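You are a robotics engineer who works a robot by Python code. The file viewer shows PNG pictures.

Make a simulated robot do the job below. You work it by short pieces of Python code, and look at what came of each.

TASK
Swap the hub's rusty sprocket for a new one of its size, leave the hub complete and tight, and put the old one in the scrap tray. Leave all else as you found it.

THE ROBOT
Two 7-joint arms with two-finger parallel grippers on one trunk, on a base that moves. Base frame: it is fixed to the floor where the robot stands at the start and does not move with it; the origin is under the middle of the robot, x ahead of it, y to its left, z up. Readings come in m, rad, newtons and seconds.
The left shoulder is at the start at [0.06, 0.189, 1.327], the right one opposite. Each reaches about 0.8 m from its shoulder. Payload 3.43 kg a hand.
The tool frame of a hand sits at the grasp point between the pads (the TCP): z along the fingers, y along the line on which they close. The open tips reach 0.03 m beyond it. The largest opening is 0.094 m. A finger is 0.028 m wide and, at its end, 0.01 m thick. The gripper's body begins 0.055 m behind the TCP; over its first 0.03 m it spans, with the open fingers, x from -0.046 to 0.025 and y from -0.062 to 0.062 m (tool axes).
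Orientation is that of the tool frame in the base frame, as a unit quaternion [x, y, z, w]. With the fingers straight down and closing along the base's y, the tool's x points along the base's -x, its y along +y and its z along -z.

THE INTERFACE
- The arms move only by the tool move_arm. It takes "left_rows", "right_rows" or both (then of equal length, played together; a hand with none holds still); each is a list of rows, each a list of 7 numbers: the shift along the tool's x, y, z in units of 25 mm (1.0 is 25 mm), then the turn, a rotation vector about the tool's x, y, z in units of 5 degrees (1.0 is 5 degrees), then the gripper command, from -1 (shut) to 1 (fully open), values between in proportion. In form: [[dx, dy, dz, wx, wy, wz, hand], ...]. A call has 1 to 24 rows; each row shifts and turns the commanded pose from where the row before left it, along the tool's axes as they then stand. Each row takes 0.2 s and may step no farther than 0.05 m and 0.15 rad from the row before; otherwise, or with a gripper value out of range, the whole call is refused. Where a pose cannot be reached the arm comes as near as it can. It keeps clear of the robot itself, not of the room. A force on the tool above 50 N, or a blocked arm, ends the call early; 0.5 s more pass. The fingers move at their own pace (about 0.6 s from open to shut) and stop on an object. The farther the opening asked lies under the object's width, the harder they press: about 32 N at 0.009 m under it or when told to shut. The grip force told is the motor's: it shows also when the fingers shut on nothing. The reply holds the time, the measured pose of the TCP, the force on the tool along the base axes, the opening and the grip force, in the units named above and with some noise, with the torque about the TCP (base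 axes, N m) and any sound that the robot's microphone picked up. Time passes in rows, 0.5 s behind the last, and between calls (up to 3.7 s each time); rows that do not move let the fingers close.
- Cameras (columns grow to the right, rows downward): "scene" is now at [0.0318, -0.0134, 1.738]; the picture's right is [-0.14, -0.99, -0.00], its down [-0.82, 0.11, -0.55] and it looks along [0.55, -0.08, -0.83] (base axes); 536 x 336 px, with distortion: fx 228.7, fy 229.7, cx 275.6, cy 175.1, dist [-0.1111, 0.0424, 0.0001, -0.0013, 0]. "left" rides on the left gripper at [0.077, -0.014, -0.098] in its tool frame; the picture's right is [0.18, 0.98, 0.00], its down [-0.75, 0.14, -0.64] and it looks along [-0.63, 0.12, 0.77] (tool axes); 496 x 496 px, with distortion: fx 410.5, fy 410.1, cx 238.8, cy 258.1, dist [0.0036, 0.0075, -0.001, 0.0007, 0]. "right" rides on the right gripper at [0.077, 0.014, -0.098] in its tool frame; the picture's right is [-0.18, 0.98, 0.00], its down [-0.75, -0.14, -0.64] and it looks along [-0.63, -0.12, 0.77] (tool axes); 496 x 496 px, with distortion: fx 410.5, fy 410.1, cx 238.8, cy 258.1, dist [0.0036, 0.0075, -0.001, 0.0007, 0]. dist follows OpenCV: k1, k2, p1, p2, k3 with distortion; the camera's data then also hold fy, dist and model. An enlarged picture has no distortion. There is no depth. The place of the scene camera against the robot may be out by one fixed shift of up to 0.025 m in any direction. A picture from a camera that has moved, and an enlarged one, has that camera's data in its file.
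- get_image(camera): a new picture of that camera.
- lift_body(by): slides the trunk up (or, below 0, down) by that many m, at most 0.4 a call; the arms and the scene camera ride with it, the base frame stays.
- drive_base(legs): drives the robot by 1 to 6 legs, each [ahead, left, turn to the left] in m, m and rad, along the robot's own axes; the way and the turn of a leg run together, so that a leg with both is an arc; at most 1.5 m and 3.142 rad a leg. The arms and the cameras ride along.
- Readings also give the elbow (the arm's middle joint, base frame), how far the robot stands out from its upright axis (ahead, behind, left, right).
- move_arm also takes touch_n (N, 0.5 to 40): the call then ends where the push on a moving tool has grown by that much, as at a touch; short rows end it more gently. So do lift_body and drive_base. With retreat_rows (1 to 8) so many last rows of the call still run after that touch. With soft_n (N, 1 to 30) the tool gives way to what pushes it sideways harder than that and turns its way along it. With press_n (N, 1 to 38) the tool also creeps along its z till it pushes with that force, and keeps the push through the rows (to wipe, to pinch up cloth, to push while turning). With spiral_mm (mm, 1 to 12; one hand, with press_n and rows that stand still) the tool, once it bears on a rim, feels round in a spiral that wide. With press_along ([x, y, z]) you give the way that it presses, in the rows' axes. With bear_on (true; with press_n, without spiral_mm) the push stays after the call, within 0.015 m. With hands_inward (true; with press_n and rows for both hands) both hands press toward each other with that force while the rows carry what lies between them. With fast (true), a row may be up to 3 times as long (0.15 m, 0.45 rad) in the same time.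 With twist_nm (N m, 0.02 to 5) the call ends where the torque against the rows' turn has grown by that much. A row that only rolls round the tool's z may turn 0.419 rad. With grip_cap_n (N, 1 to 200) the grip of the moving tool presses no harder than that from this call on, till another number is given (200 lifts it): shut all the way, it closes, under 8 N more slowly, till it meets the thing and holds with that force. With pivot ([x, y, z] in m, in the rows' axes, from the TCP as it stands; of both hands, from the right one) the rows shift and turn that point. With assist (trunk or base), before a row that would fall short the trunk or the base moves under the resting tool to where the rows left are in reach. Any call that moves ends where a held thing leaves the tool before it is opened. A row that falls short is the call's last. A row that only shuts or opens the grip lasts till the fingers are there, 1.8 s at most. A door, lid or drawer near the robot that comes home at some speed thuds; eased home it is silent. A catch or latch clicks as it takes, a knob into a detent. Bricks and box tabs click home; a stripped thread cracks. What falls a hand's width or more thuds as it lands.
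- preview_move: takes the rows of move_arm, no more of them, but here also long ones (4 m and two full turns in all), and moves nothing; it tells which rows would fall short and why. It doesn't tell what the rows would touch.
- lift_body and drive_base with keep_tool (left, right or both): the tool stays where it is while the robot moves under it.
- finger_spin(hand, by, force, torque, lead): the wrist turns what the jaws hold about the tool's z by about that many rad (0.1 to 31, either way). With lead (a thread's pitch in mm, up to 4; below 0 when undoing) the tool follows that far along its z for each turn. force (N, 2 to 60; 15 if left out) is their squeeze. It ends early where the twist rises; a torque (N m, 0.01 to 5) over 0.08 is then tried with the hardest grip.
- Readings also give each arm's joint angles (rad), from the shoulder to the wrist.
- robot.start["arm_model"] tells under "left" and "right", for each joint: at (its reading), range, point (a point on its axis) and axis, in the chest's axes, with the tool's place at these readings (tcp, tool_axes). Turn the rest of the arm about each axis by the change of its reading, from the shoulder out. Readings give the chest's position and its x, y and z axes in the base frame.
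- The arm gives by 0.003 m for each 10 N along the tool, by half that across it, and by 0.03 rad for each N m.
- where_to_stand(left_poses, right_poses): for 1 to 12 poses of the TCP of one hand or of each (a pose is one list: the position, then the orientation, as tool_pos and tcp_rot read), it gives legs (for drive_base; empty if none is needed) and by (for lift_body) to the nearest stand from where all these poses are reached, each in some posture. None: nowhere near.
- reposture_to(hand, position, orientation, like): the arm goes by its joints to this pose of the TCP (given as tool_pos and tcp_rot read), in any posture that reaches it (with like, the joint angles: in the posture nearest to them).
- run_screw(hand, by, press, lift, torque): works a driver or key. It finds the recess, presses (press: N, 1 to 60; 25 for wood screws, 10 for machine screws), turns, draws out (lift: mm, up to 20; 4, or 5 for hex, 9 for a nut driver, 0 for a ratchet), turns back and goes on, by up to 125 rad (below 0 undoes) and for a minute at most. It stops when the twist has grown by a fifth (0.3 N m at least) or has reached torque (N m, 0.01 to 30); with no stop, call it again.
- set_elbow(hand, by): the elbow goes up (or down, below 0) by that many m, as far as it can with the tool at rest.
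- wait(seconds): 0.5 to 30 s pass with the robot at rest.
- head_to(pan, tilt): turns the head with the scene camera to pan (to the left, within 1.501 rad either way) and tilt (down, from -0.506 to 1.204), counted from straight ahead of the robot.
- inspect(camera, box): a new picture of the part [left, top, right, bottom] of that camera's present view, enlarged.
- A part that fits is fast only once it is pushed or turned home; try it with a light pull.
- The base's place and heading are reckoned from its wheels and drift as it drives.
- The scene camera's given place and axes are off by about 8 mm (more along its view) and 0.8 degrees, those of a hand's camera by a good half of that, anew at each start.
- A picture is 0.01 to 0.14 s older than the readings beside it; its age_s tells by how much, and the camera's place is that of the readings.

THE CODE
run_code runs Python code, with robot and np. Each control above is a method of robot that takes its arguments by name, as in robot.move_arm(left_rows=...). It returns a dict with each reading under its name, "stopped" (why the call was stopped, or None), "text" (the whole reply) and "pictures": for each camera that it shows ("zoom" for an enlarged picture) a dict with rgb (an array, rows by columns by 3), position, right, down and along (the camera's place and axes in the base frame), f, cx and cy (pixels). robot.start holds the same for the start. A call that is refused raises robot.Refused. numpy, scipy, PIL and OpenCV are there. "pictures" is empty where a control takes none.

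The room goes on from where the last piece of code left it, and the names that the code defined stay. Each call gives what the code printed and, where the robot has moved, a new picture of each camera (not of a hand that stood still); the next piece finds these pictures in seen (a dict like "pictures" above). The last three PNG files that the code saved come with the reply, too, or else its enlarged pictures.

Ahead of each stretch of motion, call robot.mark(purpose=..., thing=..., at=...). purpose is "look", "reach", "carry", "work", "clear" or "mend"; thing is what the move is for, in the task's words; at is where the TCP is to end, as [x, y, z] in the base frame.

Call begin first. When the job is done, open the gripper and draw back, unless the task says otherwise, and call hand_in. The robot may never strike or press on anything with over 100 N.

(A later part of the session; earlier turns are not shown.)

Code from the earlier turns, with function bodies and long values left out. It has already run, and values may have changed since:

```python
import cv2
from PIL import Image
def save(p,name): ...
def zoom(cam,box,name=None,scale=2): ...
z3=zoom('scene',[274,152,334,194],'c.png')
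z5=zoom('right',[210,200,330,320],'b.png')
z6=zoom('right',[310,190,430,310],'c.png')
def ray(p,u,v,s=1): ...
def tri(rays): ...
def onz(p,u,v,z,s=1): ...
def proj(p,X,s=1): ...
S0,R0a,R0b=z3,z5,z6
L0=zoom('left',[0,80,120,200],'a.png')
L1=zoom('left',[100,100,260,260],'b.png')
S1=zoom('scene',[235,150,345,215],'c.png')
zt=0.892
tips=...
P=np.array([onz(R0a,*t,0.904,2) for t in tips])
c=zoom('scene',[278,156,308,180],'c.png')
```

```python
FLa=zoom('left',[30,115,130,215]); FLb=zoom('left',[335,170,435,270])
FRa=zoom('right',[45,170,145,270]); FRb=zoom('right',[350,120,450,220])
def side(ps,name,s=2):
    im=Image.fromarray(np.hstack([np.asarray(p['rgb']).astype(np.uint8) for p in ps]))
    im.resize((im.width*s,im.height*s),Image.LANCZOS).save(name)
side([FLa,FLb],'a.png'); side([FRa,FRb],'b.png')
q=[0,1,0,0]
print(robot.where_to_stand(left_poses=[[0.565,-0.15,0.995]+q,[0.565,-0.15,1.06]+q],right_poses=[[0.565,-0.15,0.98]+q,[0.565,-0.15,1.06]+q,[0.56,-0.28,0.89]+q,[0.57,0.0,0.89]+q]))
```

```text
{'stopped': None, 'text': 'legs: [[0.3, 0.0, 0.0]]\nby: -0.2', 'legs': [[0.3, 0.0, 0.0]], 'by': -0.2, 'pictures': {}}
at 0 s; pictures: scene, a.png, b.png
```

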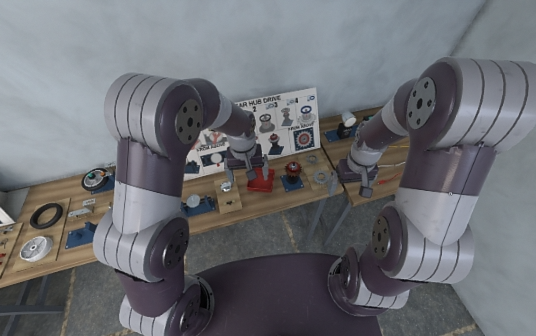

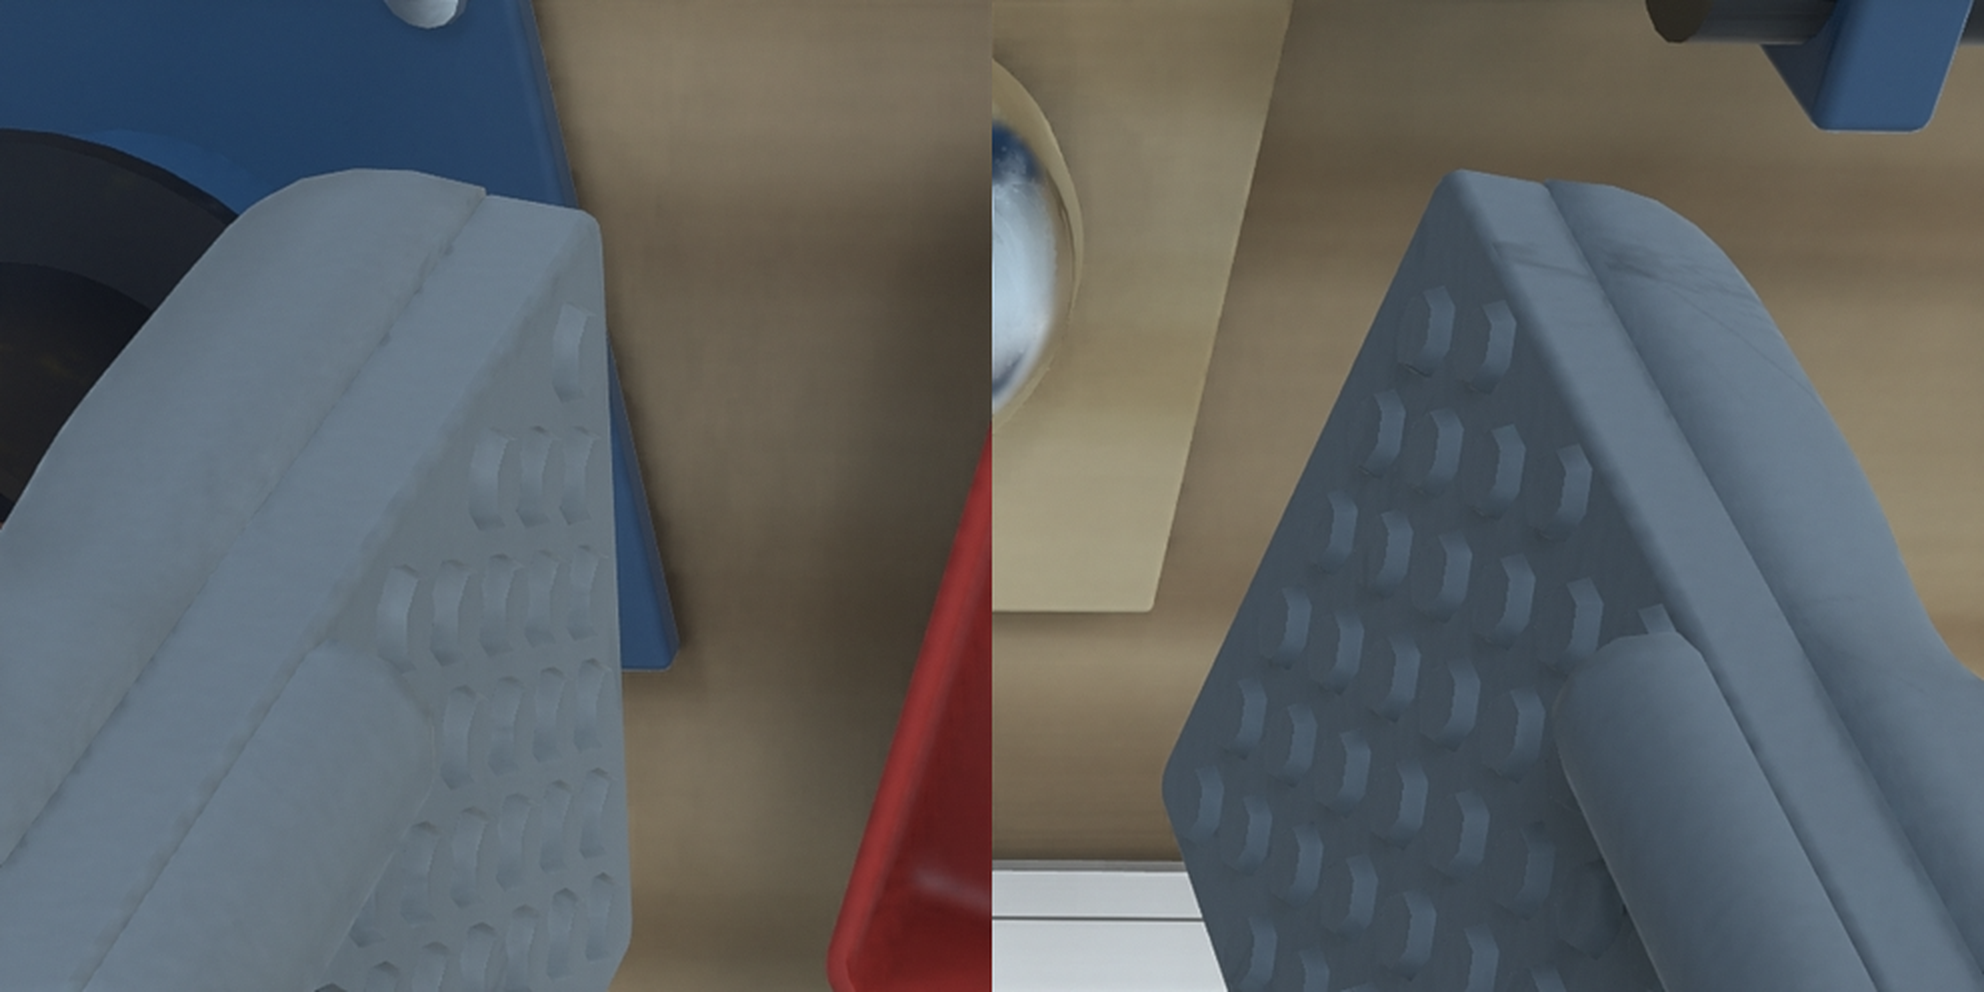

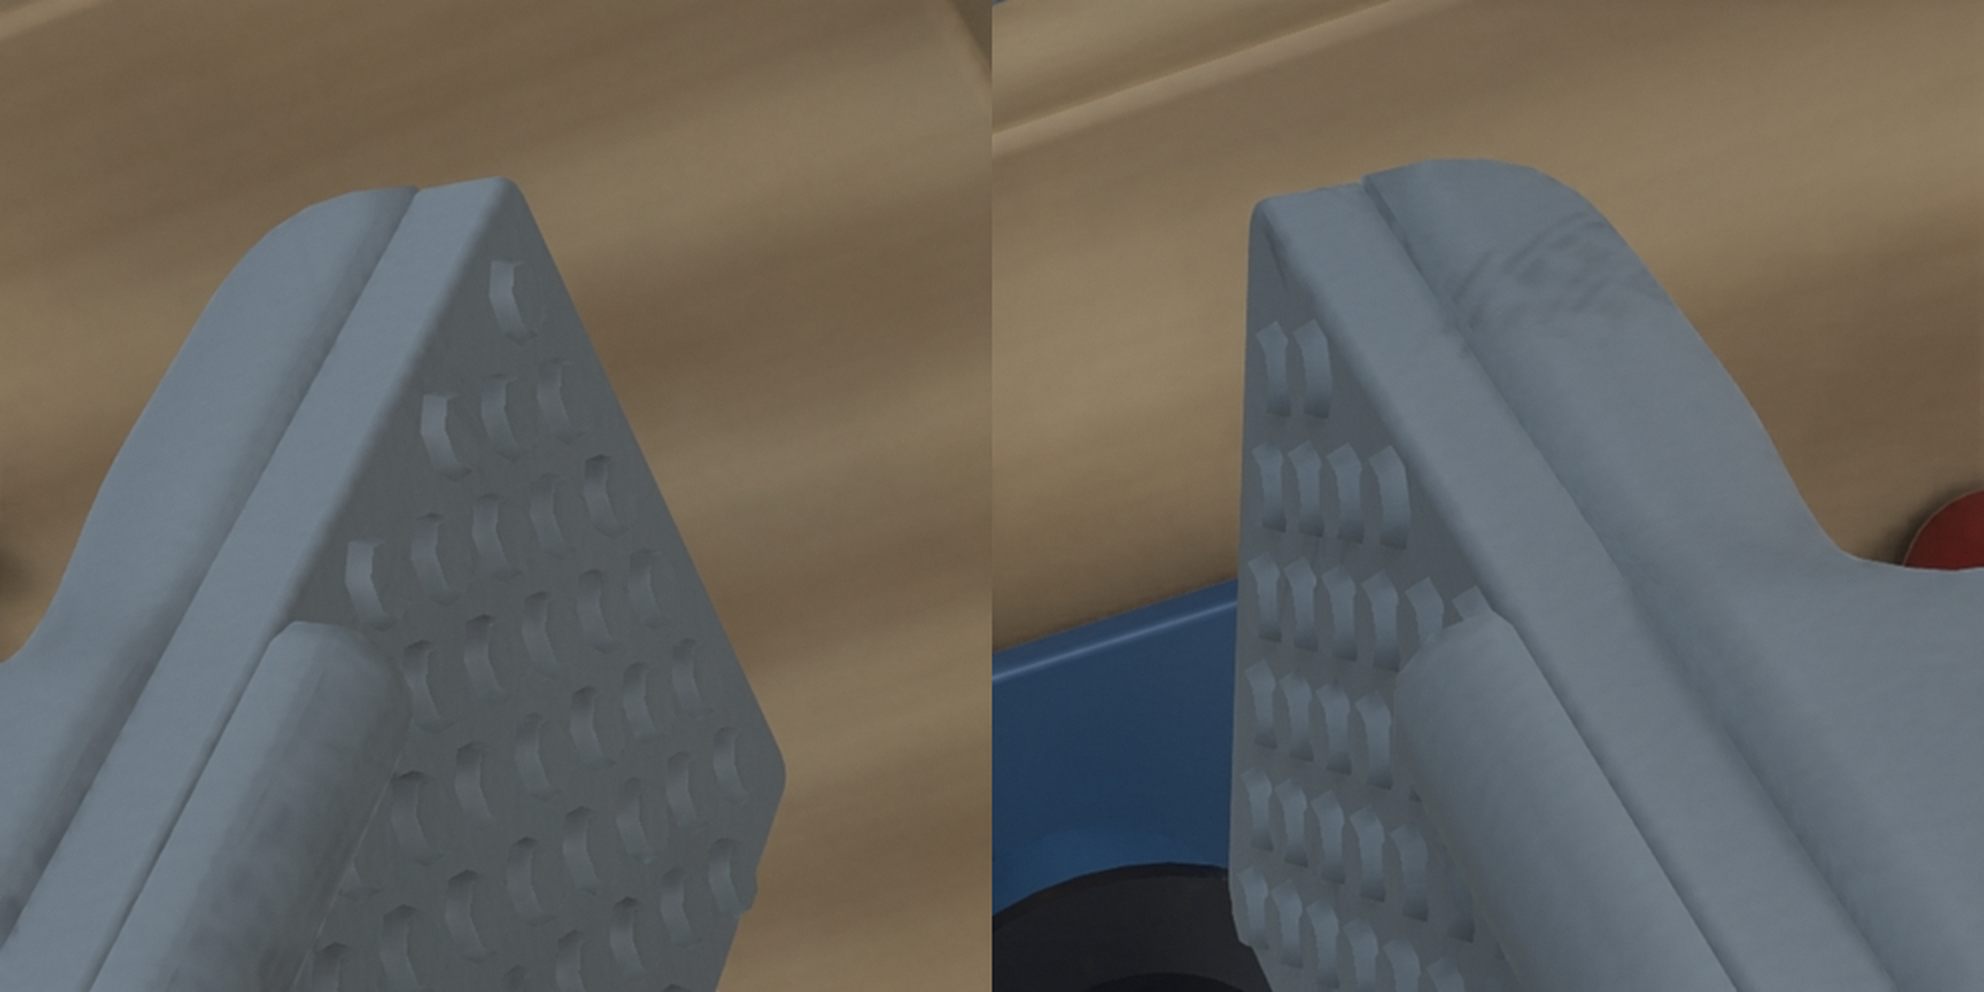

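```python
from scipy.spatial.transform import Rotation as Ro, Slerp
from scipy.optimize import least_squares
st=dict(robot.start)
def pose(h,r=None):
    r=r or st
    return np.array(r[h+'_tool_pos'],float),Ro.from_quat(r[h+'_tcp_rot'])
def raytool(p,u,v,h,s=2,r=None):
    o,d=ray(p,u,v,s);P,R=pose(h,r);return R.inv().apply(o-P),R.inv().apply(d)
fc={'left':[(FLa,598,212),(FLa,633,935),(FLb,462,168),(FLb,168,785)],'right':[(FRa,512,176),(FRa,788,772),(FRb,261,200),(FRb,236,905)]}
for h in fc:
    for p,u,v in fc[h]:
        o,d=raytool(p,u,v,h);print(h,o,o+d*(0.03-o[2])/d[2])
RD=Ro.from_quat([0,1,0,0])
def Ryaw(deg): return Ro.from_euler('z',deg,degrees=True)*RD
def rows_from(P,R,pts):
    rows=[]
    for p,r,g in pts:
        rows.append([float(x) for x in list(R.inv().apply(np.array(p)-P)/0.025)+list((R.inv()*r).as_rotvec()/np.radians(5))+[g]])
        P,R=np.array(p,float),r
    return rows
for dx,dy in [(0.1,-0.05),(0.12,-0.08)]:
    off=np.array([dx,dy,0])
    print(dx,dy)
    print(robot.preview_move(left_rows=rows_from(*pose('left'),[(np.array(p)-off,RD,1) for p in [[0.565,-0.15,1.08],[0.565,-0.15,0.995]]]),right_rows=rows_from(*pose('right'),[([0.33,-0.3,1.19],RD,1)]*2))['text'])
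    print(robot.preview_move(right_rows=rows_from(*pose('right'),[(np.array(p)-off,RD,1) for p in [[0.565,-0.15,1.08],[0.565,-0.15,0.975],[0.56,-0.28,0.89],[0.57,0,1.0],[0.57,0,0.885],[0.48,-0.15,0.885]]]),left_rows=rows_from(*pose('left'),[([0.38,0.28,1.12],RD,1)]*6))['text'])
```

```text
left [ 0.0754 -0.0139 -0.0977] [ 0.0123 -0.0514  0.03  ]
left [ 0.0754 -0.0139 -0.0977] [-0.0163 -0.0513  0.03  ]
left [ 0.0754 -0.0139 -0.0977] [0.0124 0.049  0.03  ]
left [ 0.0754 -0.0139 -0.0977] [-0.0163  0.0488  0.03  ]
right [ 0.0764  0.0142 -0.0968] [ 0.0129 -0.0488  0.03  ]
right [ 0.0764  0.0142 -0.0968] [-0.0146 -0.0489  0.03  ]
right [ 0.0764  0.0142 -0.0968] [0.0127 0.0476 0.03  ]
right [ 0.0764  0.0142 -0.0968] [-0.0152  0.0474  0.03  ]
0.1 -0.05
every row is in reach
every row is in reach
0.12 -0.08
every row is in reach
every row is in reach
at 0 s; pictures: scene
```

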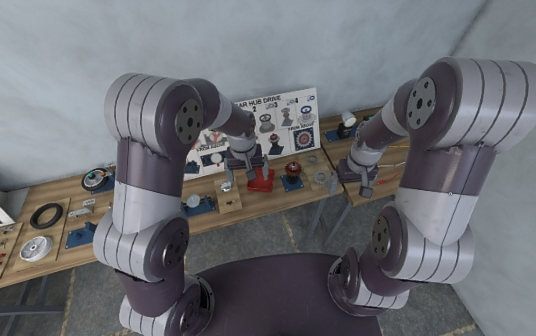

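```python
log=[]
def upd(r,show=True):
    for k,v in r.items():
        if k not in('pictures',): st[k]=v
    log.append({k:v for k,v in r.items() if k!='pictures'})
    if show: print(r['text'])
    return r
st0=dict(robot.start)
robot.mark(purpose='reach',thing="hub's lockring",at=[0.565,-0.15,1.0])
r=upd(robot.drive_base(legs=[[0.10,-0.05,0.0]]))
st1=dict(st)
```

```text
clock: 1.8
left_tool_pos: [0.5153, -0.017, 1.1832]
left_tcp_rot: [-0.001, 1.0, 0.002, 0.0]
left_force: [0.0, -0.7, 0.6]
left_torque: [-0.01, 0.01, -0.01]
left_gripper_width: 0.094
left_gripper_force: 0.1
left_joint angles: [-0.412, 0.463, 0.133, 1.881, -0.002, 0.665, 0.412]
left_elbow: [0.3361, 0.064, 1.5816]
right_tool_pos: [0.429, -0.3082, 1.1931]
right_tcp_rot: [-0.001, 1.0, 0.001, -0.002]
right_force: [-1.2, -0.3, -1.1]
right_torque: [-0.02, 0.0, -0.03]
right_gripper_width: 0.094
right_gripper_force: 0.0
right_joint angles: [0.248, 0.077, 0.33, 2.213, 0.002, 0.522, -0.25]
right_elbow: [0.2665, -0.2656, 1.6201]
trunk travel left (down, up): [-0.899, 0.091]
robot x, y, heading: [0.1064, -0.0521, 0.001]
stands out: [0.467, 0.243, 0.274, 0.319]
chest position: [0.106, -0.0536, 1.326]
chest axes: [[1.0, 0.0011, -0.0023], [-0.0011, 1.0, 0.0011], [0.0023, -0.0011, 1.0]]
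head pan, tilt: [-0.136, 0.983]
at 2 s; pictures: scene, right, left
```

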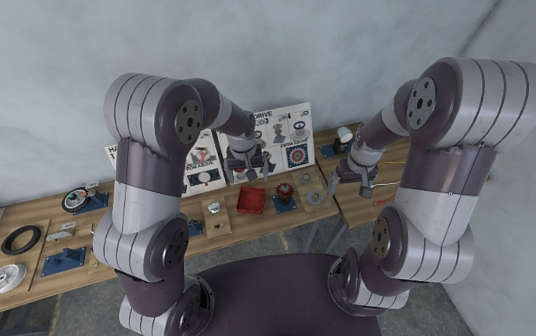

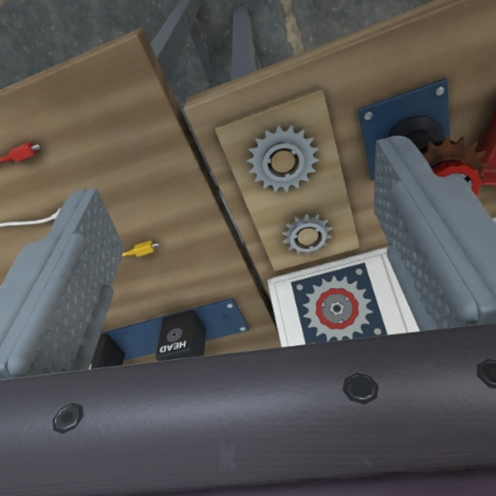

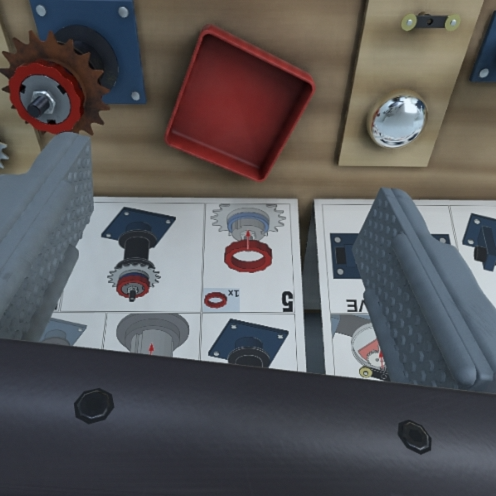

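```python
L2=zoom('left',[0,0,150,150],'a.png')
R2=zoom('right',[350,65,496,211],'b.png')
S2=zoom('scene',[262,165,337,215],'c.png')
R2s=zoom('right',[235,110,335,210])
L2t=zoom('left',[155,20,325,190])
L2b=zoom('left',[80,190,320,430])
for h,p in(('left',L2),('right',R2)):
    P,R=pose(h);print(R.inv().apply(p['position']-P))
print(L2['position'],seen['left']['position'],L2t['position'],L2['along'],L2t['along'])
```

```text
[ 0.0764 -0.0127 -0.0973]
[ 0.0764  0.0136 -0.0979]
[ 0.4389 -0.0302  1.2804] [ 0.4389 -0.0302  1.2804] [ 0.4389 -0.0302  1.2804] [ 0.6282  0.1204 -0.7686] [ 0.6282  0.1204 -0.7686]
at 2 s; pictures: a.png, b.png, c.png
```

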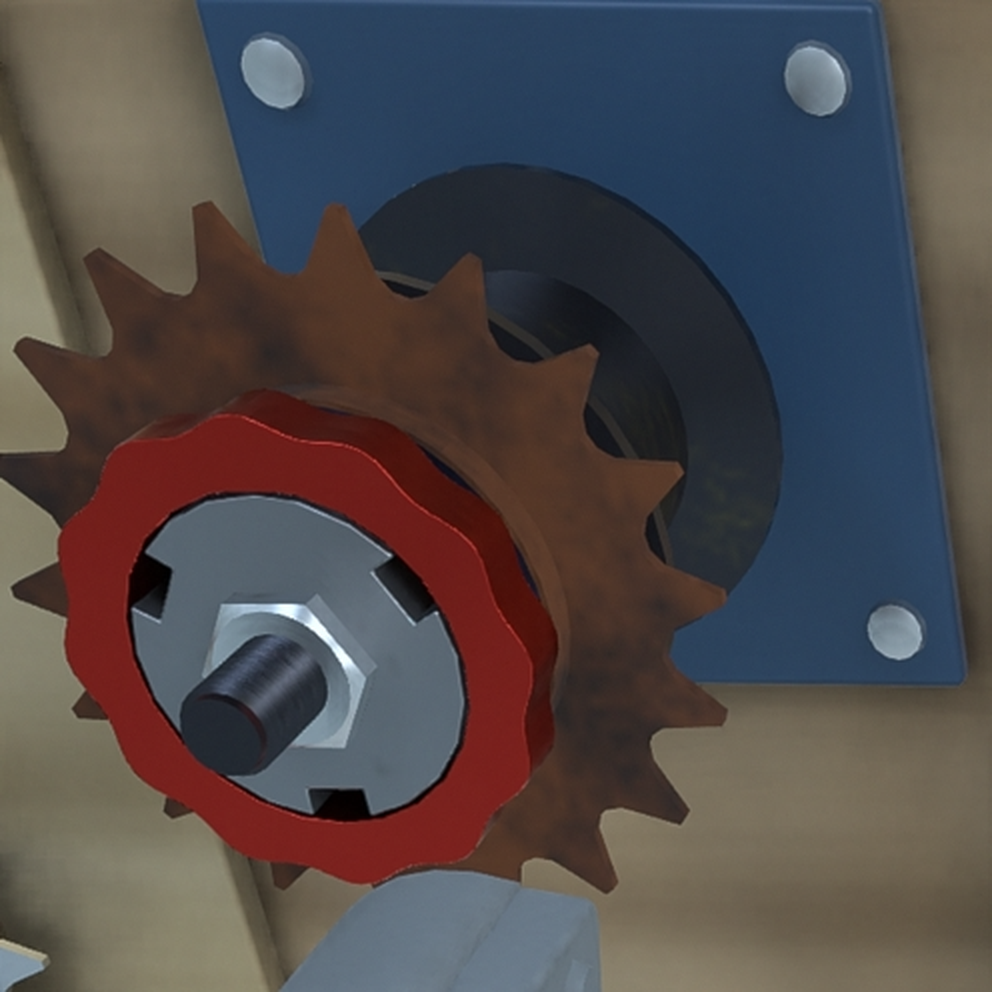

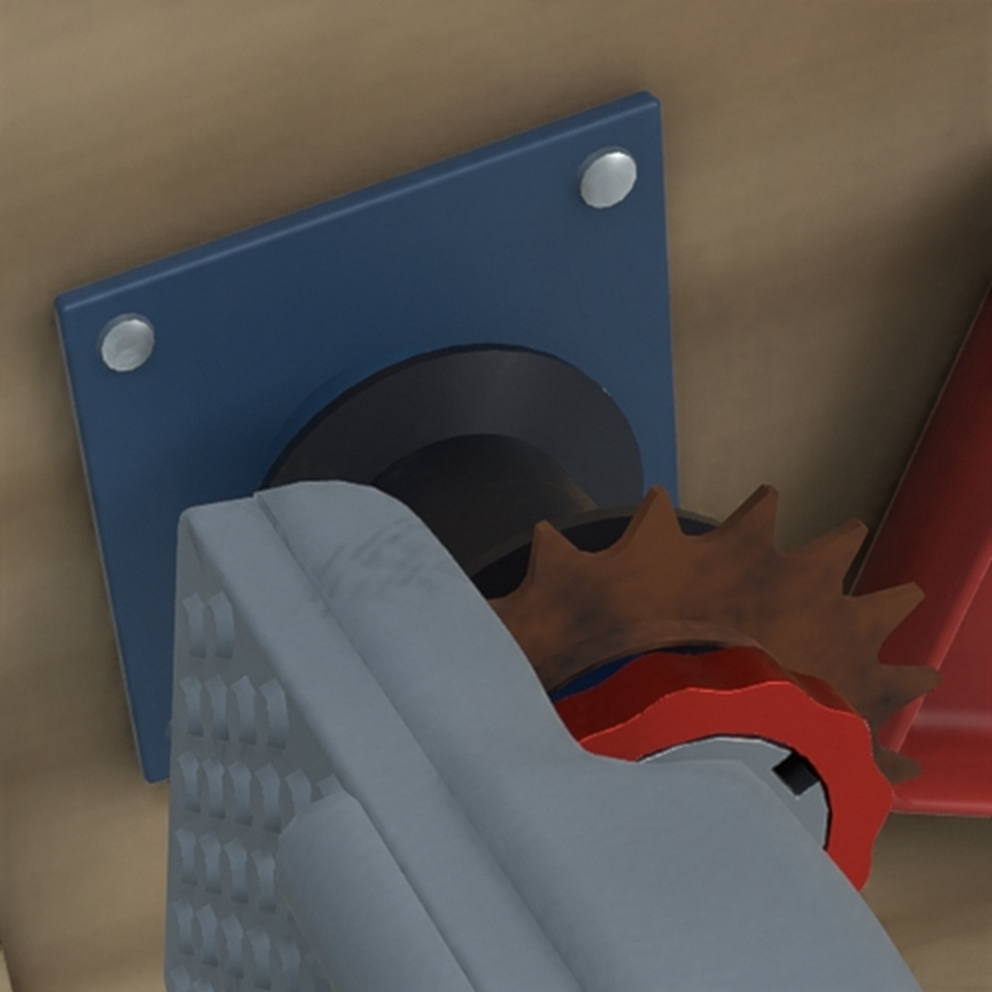

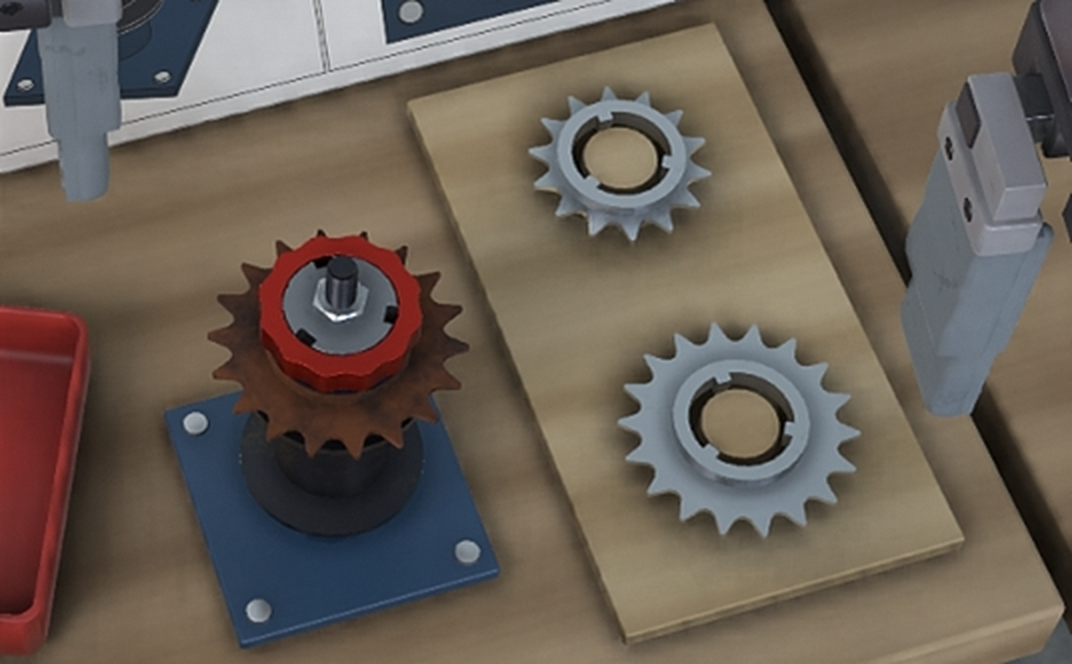

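```python
pairs={'FR':((272,73),(127,345)),'FL':((815,80),(609,180)),'gr_a':((371,571),(773,770)),'gr_b':((417,623),(797,797)),
't1':((200,208),(543,525)),'t2':((332,209),(659,490)),'t3':((469,259),(769,490)),'t4':((588,352),(862,526)),'t5':((675,468),(920,590)),'t6':((720,598),(938,678))}
for k,(a,b) in pairs.items(): print(k,tri([ray(L2,*a,2),ray(R2,*b,2)]))
def fitcircle(P):
    P=np.array(P)[:,:2];A=np.c_[2*P,np.ones(len(P))];s=np.linalg.lstsq(A,(P**2).sum(1),rcond=None)[0]
    c=s[:2];r=np.sqrt(s[2]+c@c);return c,r,np.std(np.linalg.norm(P-c,axis=1))
rt=[(17,346),(92,256),(200,208),(332,209),(469,259),(588,352),(675,468),(720,598),(722,718),(683,819),(610,890),(14,592)]
for z in(0.945,0.955,0.965): print(z,fitcircle([onz(L2,*t,z,2) for t in rt]))
bore=[(128,600),(160,530),(205,501),(255,493),(310,504),(360,530),(462,670),(467,720),(445,770),(400,808),(270,810),(210,777),(150,690)]
for z in(0.97,0.98,0.99): print(z,fitcircle([onz(L2,*t,z,2) for t in bore]))
save(L2b,'a.png')
side([R2s,L2t],'b.png')
```

```text
FR (array([ 0.5359, -0.1893,  0.8604]), [0.0012639601692149894, 0.0012639601692150569])
FL (array([ 0.5238, -0.1181,  0.8593]), [0.0014457951128709898, 0.001445795112871032])
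gr_a (array([ 0.554 , -0.1389,  0.9805]), [0.0008506881986985285, 0.0008506881986985512])
gr_b (array([ 0.5591, -0.1348,  0.9796]), [0.0008763907180674892, 0.0008763907180672838])
t1 (array([ 0.5276, -0.1614,  0.9576]), [0.0008148179578212054, 0.0008148179578213467])
t2 (array([ 0.5252, -0.1477,  0.9577]), [0.0009543556350234601, 0.0009543556350233539])
t3 (array([ 0.5278, -0.134 ,  0.9573]), [0.0011131846542296454, 0.0011131846542298002])
t4 (array([ 0.5347, -0.1218,  0.9575]), [0.0010941855225982391, 0.0010941855225981597])
t5 (array([ 0.5453, -0.1128,  0.9573]), [0.0010816654878105195, 0.0010816654878105939])
t6 (array([ 0.5588, -0.1081,  0.9572]), [0.0010237366339802614, 0.0010237366339803902])
0.945 (array([ 0.5697, -0.1519]), np.float64(0.04204675735419148), np.float64(0.00011155672445907903))
0.955 (array([ 0.5658, -0.1483]), np.float64(0.040793127140889), np.float64(0.00010823064442154217))
0.965 (array([ 0.5619, -0.1446]), np.float64(0.0395394969275835), np.float64(0.00010490456438400437))
0.97 (array([ 0.5692, -0.1513]), np.float64(0.01825053063175063), np.float64(0.0003086897605462407))
0.98 (array([ 0.565 , -0.1474]), np.float64(0.017662562505709408), np.float64(0.00029874485846673274))
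0.99 (array([ 0.5608, -0.1435]), np.float64(0.017074594379704298), np.float64(0.00028879995638729375))
at 2 s; pictures: a.png, b.png
```

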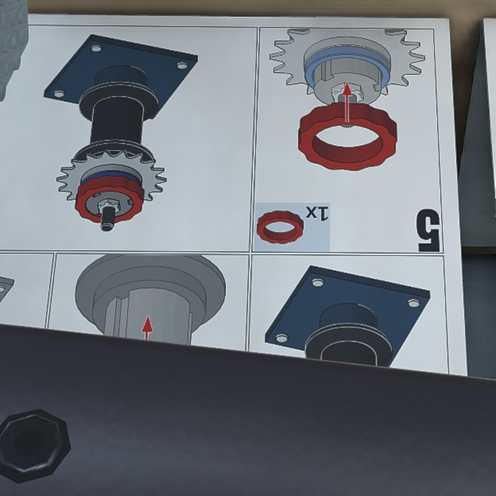

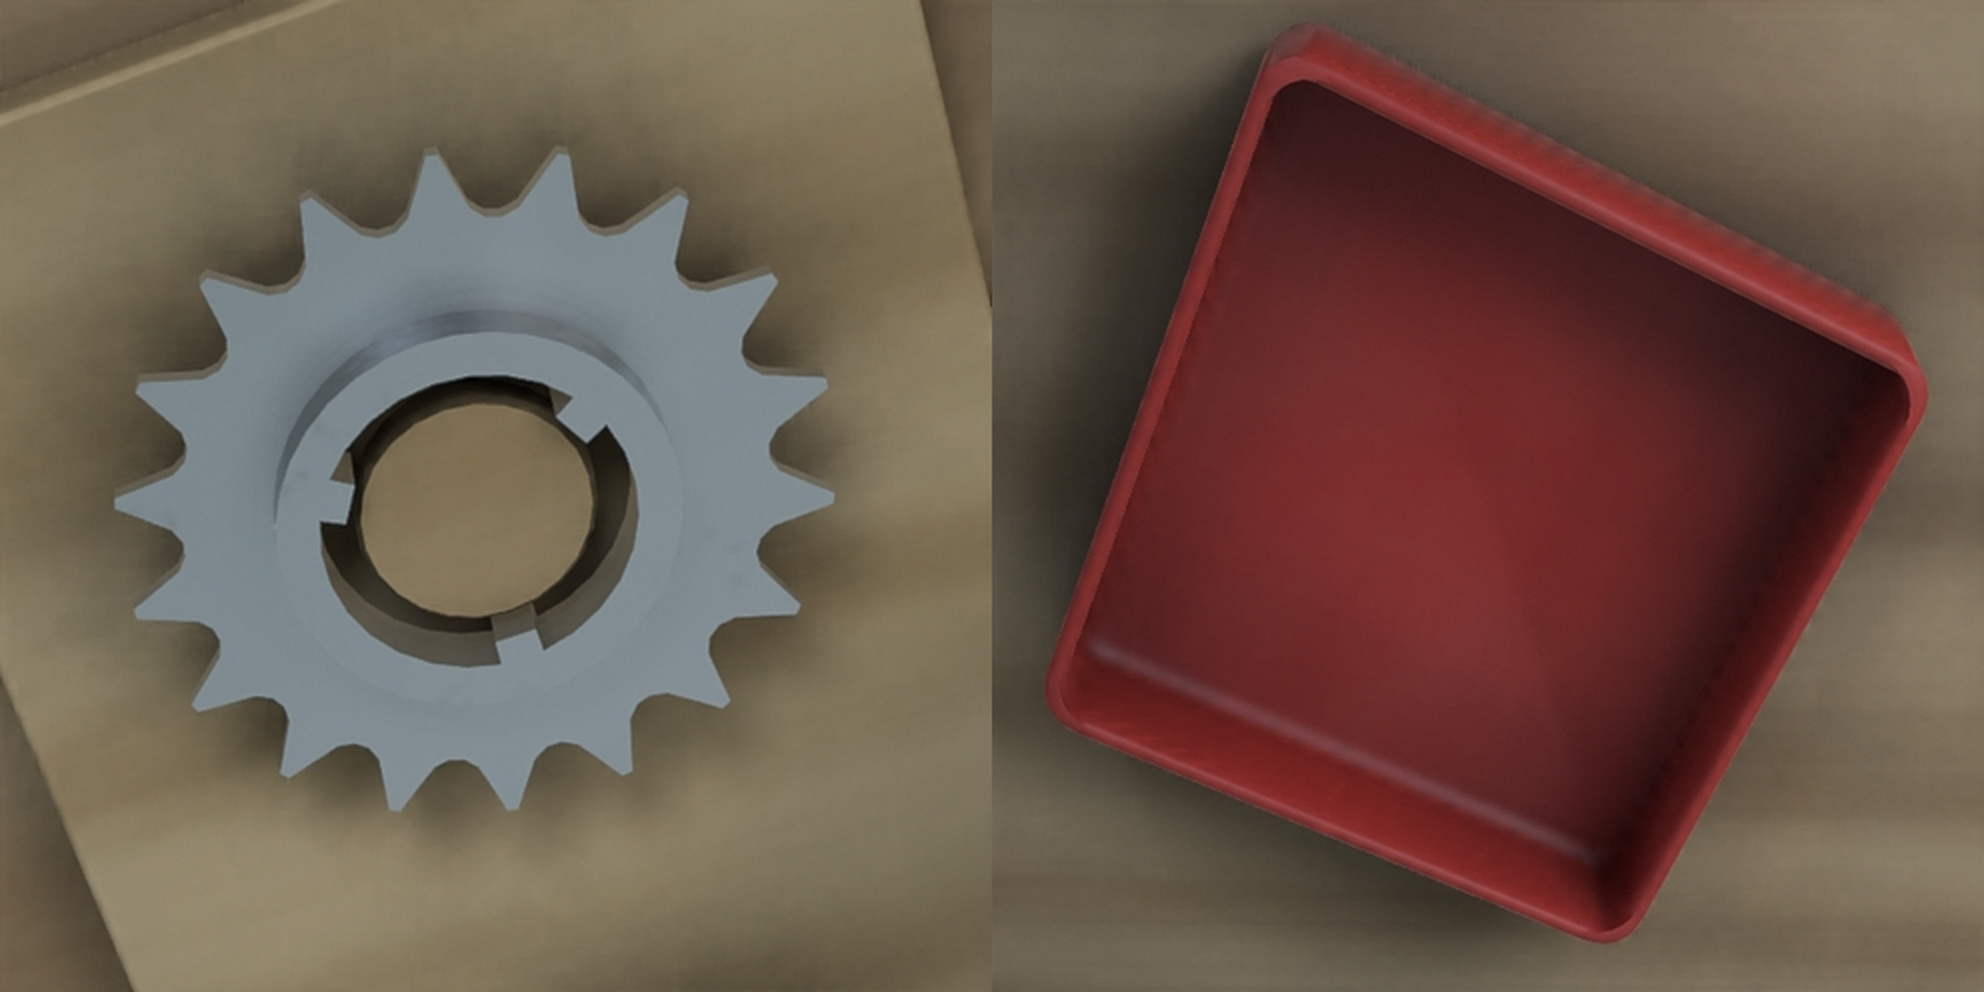

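```python
from scipy.interpolate import CubicSpline
CAM={'left':np.array([0.077,-0.014,-0.098]),'right':np.array([0.077,0.014,-0.098])}
def gw(w): return float(np.clip(w/0.094*2-1,-1,1))
cmd={'left':[pose('left')[0],RD,1.0],'right':[pose('right')[0],RD,1.0]}
def roundpath(W,rad=0.03):
    W=[np.array(w,float) for w in W];pts=[W[0]]
    for i in range(1,len(W)-1):
        a,b,c=W[i-1],W[i],W[i+1]
        rr=rad[i-1] if hasattr(rad,'__len__') else rad
        la,lc=np.linalg.norm(a-b),np.linalg.norm(c-b)
        ra=min(rr,la*(0.999 if i==1 else 0.5));rc=min(rr,lc*(0.999 if i==len(W)-2 else 0.5))
        p0=b+(a-b)/la*ra;p2=b+(c-b)/lc*rc
        for t in np.linspace(0,1,20): pts.append((1-t)**2*p0+2*t*(1-t)*b+t*t*p2)
    pts.append(W[-1]);pts=np.array(pts)
    s=np.r_[0,np.cumsum(np.linalg.norm(np.diff(pts,axis=0),axis=1))]
    return pts,s
def plan(h,W,R=None,g=None,n=None,rad=0.03,v=0.03,rspan=(0,1),gspan=(0,1),ease=True):
    P0,R0,g0=cmd[h];R=R0 if R is None else R;g=g0 if g is None else g
    pts,s=roundpath([P0]+list(W),rad);L=s[-1];ang=(R0.inv()*R).magnitude()
    if n is None: n=int(min(24,max(3,np.ceil(L*1.57/v),np.ceil(ang*1.57/0.13/(rspan[1]-rspan[0])))))
    sl=Slerp([0,1],Ro.concatenate([R0,R]));out=[]
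    for i in range(1,n+1):
        t=i/n;u=(1-np.cos(np.pi*t))/2 if ease else t
        p=np.array([np.interp(u*L,s,pts[:,k]) for k in range(3)])
        ur=float(np.clip((u-rspan[0])/(rspan[1]-rspan[0]),0,1));ug=float(np.clip((u-gspan[0])/(gspan[1]-gspan[0]),0,1))
        out.append((p,sl(ur),g0+(g-g0)*ug))
    return out
def brief(r,hs):
    print('t',r['clock'],'stopped:',r['stopped'])
    for h in hs:
        P,R=pose(h,r);e=(R*RD.inv()).as_euler('zyx',degrees=True)
        print(h,'pos',P,'cmd',cmd[h][0],'ypr',e.round(2),'F',r[h+'_force'],'T',r[h+'_torque'],'w',r[h+'_gripper_width'],'gf',r[h+'_gripper_force'],'q',r[h+'_joint angles'])
    known=('clock','left_','right_','trunk','robot x','stands','chest','head')
    for l in r['text'].split('\n'):
        if not l.startswith(known) or 'mean' in l: print('  >',l)
    print('  chest',r['chest position'])
def run(left=None,right=None,**kw):
    a={};hs=[]
    for h,pl in(('left',left),('right',right)):
        if pl: a[h+'_rows']=rows_from(cmd[h][0],cmd[h][1],pl);hs.append(h)
    r=robot.move_arm(**a,**kw);upd(r,False)
    for h,pl in(('left',left),('right',right)):
        if pl: cmd[h]=[np.array(pl[-1][0],float),pl[-1][1],pl[-1][2]]
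    brief(r,hs);return r
lob=[(222,414),(354,447),(474,545),(532,678),(523,795),(460,862),(360,883),(58,550),(118,447)]
c=np.array([0.565,-0.1474])
for l in lob:
    p=onz(L2,*l,0.98,2)[:2]-c;print(round(np.degrees(np.arctan2(p[1],p[0])),1),np.linalg.norm(p).round(4))
for l in [(172,569),(161,619),(371,571),(417,623),(309,789),(366,790)]:
    p=onz(L2,*l,0.98,2)[:2]-c;print('g',round(np.degrees(np.arctan2(p[1],p[0])),1),np.linalg.norm(p).round(4))
robot.mark(purpose='reach',thing="hub's lockring",at=[0.567,-0.148,1.0])
r=run(left=plan('left',[[0.567,-0.148,1.11],[0.567,-0.148,1.04]],R=Ryaw(-25),g=gw(0.07),rad=0.06,v=0.04))
st2=dict(st)
```

```text
-169.0 0.0255
161.4 0.0255
129.9 0.0256
97.4 0.0251
66.0 0.0254
38.5 0.0251
9.8 0.0247
-108.3 0.0249
-141.2 0.0253
g -123.6 0.0145
g -99.6 0.0142
g 143.3 0.0146
g 118.1 0.0148
g -1.4 0.014
g 24.5 0.0143
t 4.6 stopped: None
left pos [ 0.5666 -0.1462  1.0393] cmd [ 0.567 -0.148  1.04 ] ypr [-24.82   0.4    0.32] F [0.2, 0.3, -0.5] T [-0.03, 0.02, 0.0] w 0.0699 gf 0.1 q [-0.614, 1.049, 0.112, 1.311, 0.0, 0.675, 0.178]
  > left joints allow a turn about the tool's z of: [3.142, -2.793]
  chest [0.1035, -0.0532, 1.3272]
at 5 s; pictures: scene, left
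```

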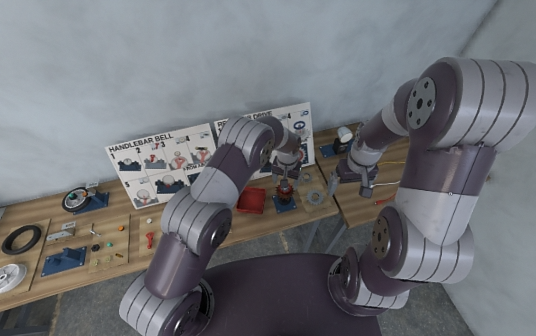

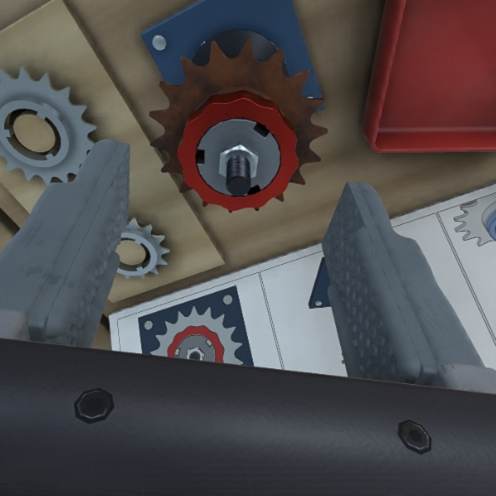

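```python
L3=zoom('left',[138,22,338,222],'a.png')
FLc=zoom('left',[70,130,170,230]); FLd=zoom('left',[300,165,400,265]); side([FLc,FLd],'b.png')
L3s=zoom('left',[0,60,130,190],'c.png')
def camR(p): return np.stack([p['right'],p['down'],p['along']],1)
for p,s in((FLa,st0),(L2,st1),(L3,st2)):
    P,R=pose('left',s);print(R.inv().apply(p['position']-P));print(R.inv().as_matrix()@camR(p))
print(L3['position'],FLc['position'],seen['left']['position'])
print(robot.get_image(camera='left')['text'])
```

```text
[ 0.0754 -0.0139 -0.0977]
[[ 0.1858 -0.7545 -0.6294]
 [ 0.9826  0.1442  0.1173]
 [ 0.0024 -0.6402  0.7681]]
[ 0.0764 -0.0127 -0.0973]
[[ 0.1824 -0.7561 -0.6284]
 [ 0.9833  0.1407  0.1161]
 [ 0.0007 -0.6391  0.7691]]
[ 0.0772 -0.0143 -0.0982]
[[ 0.1835 -0.7531 -0.632 ]
 [ 0.983   0.1418  0.1164]
 [ 0.002  -0.6424  0.7662]]
[ 0.4912 -0.1273  1.1381] [ 0.4912 -0.1273  1.1381] [ 0.4912 -0.1273  1.1381]
taken
at 5 s; pictures: a.png, b.png, c.png
```

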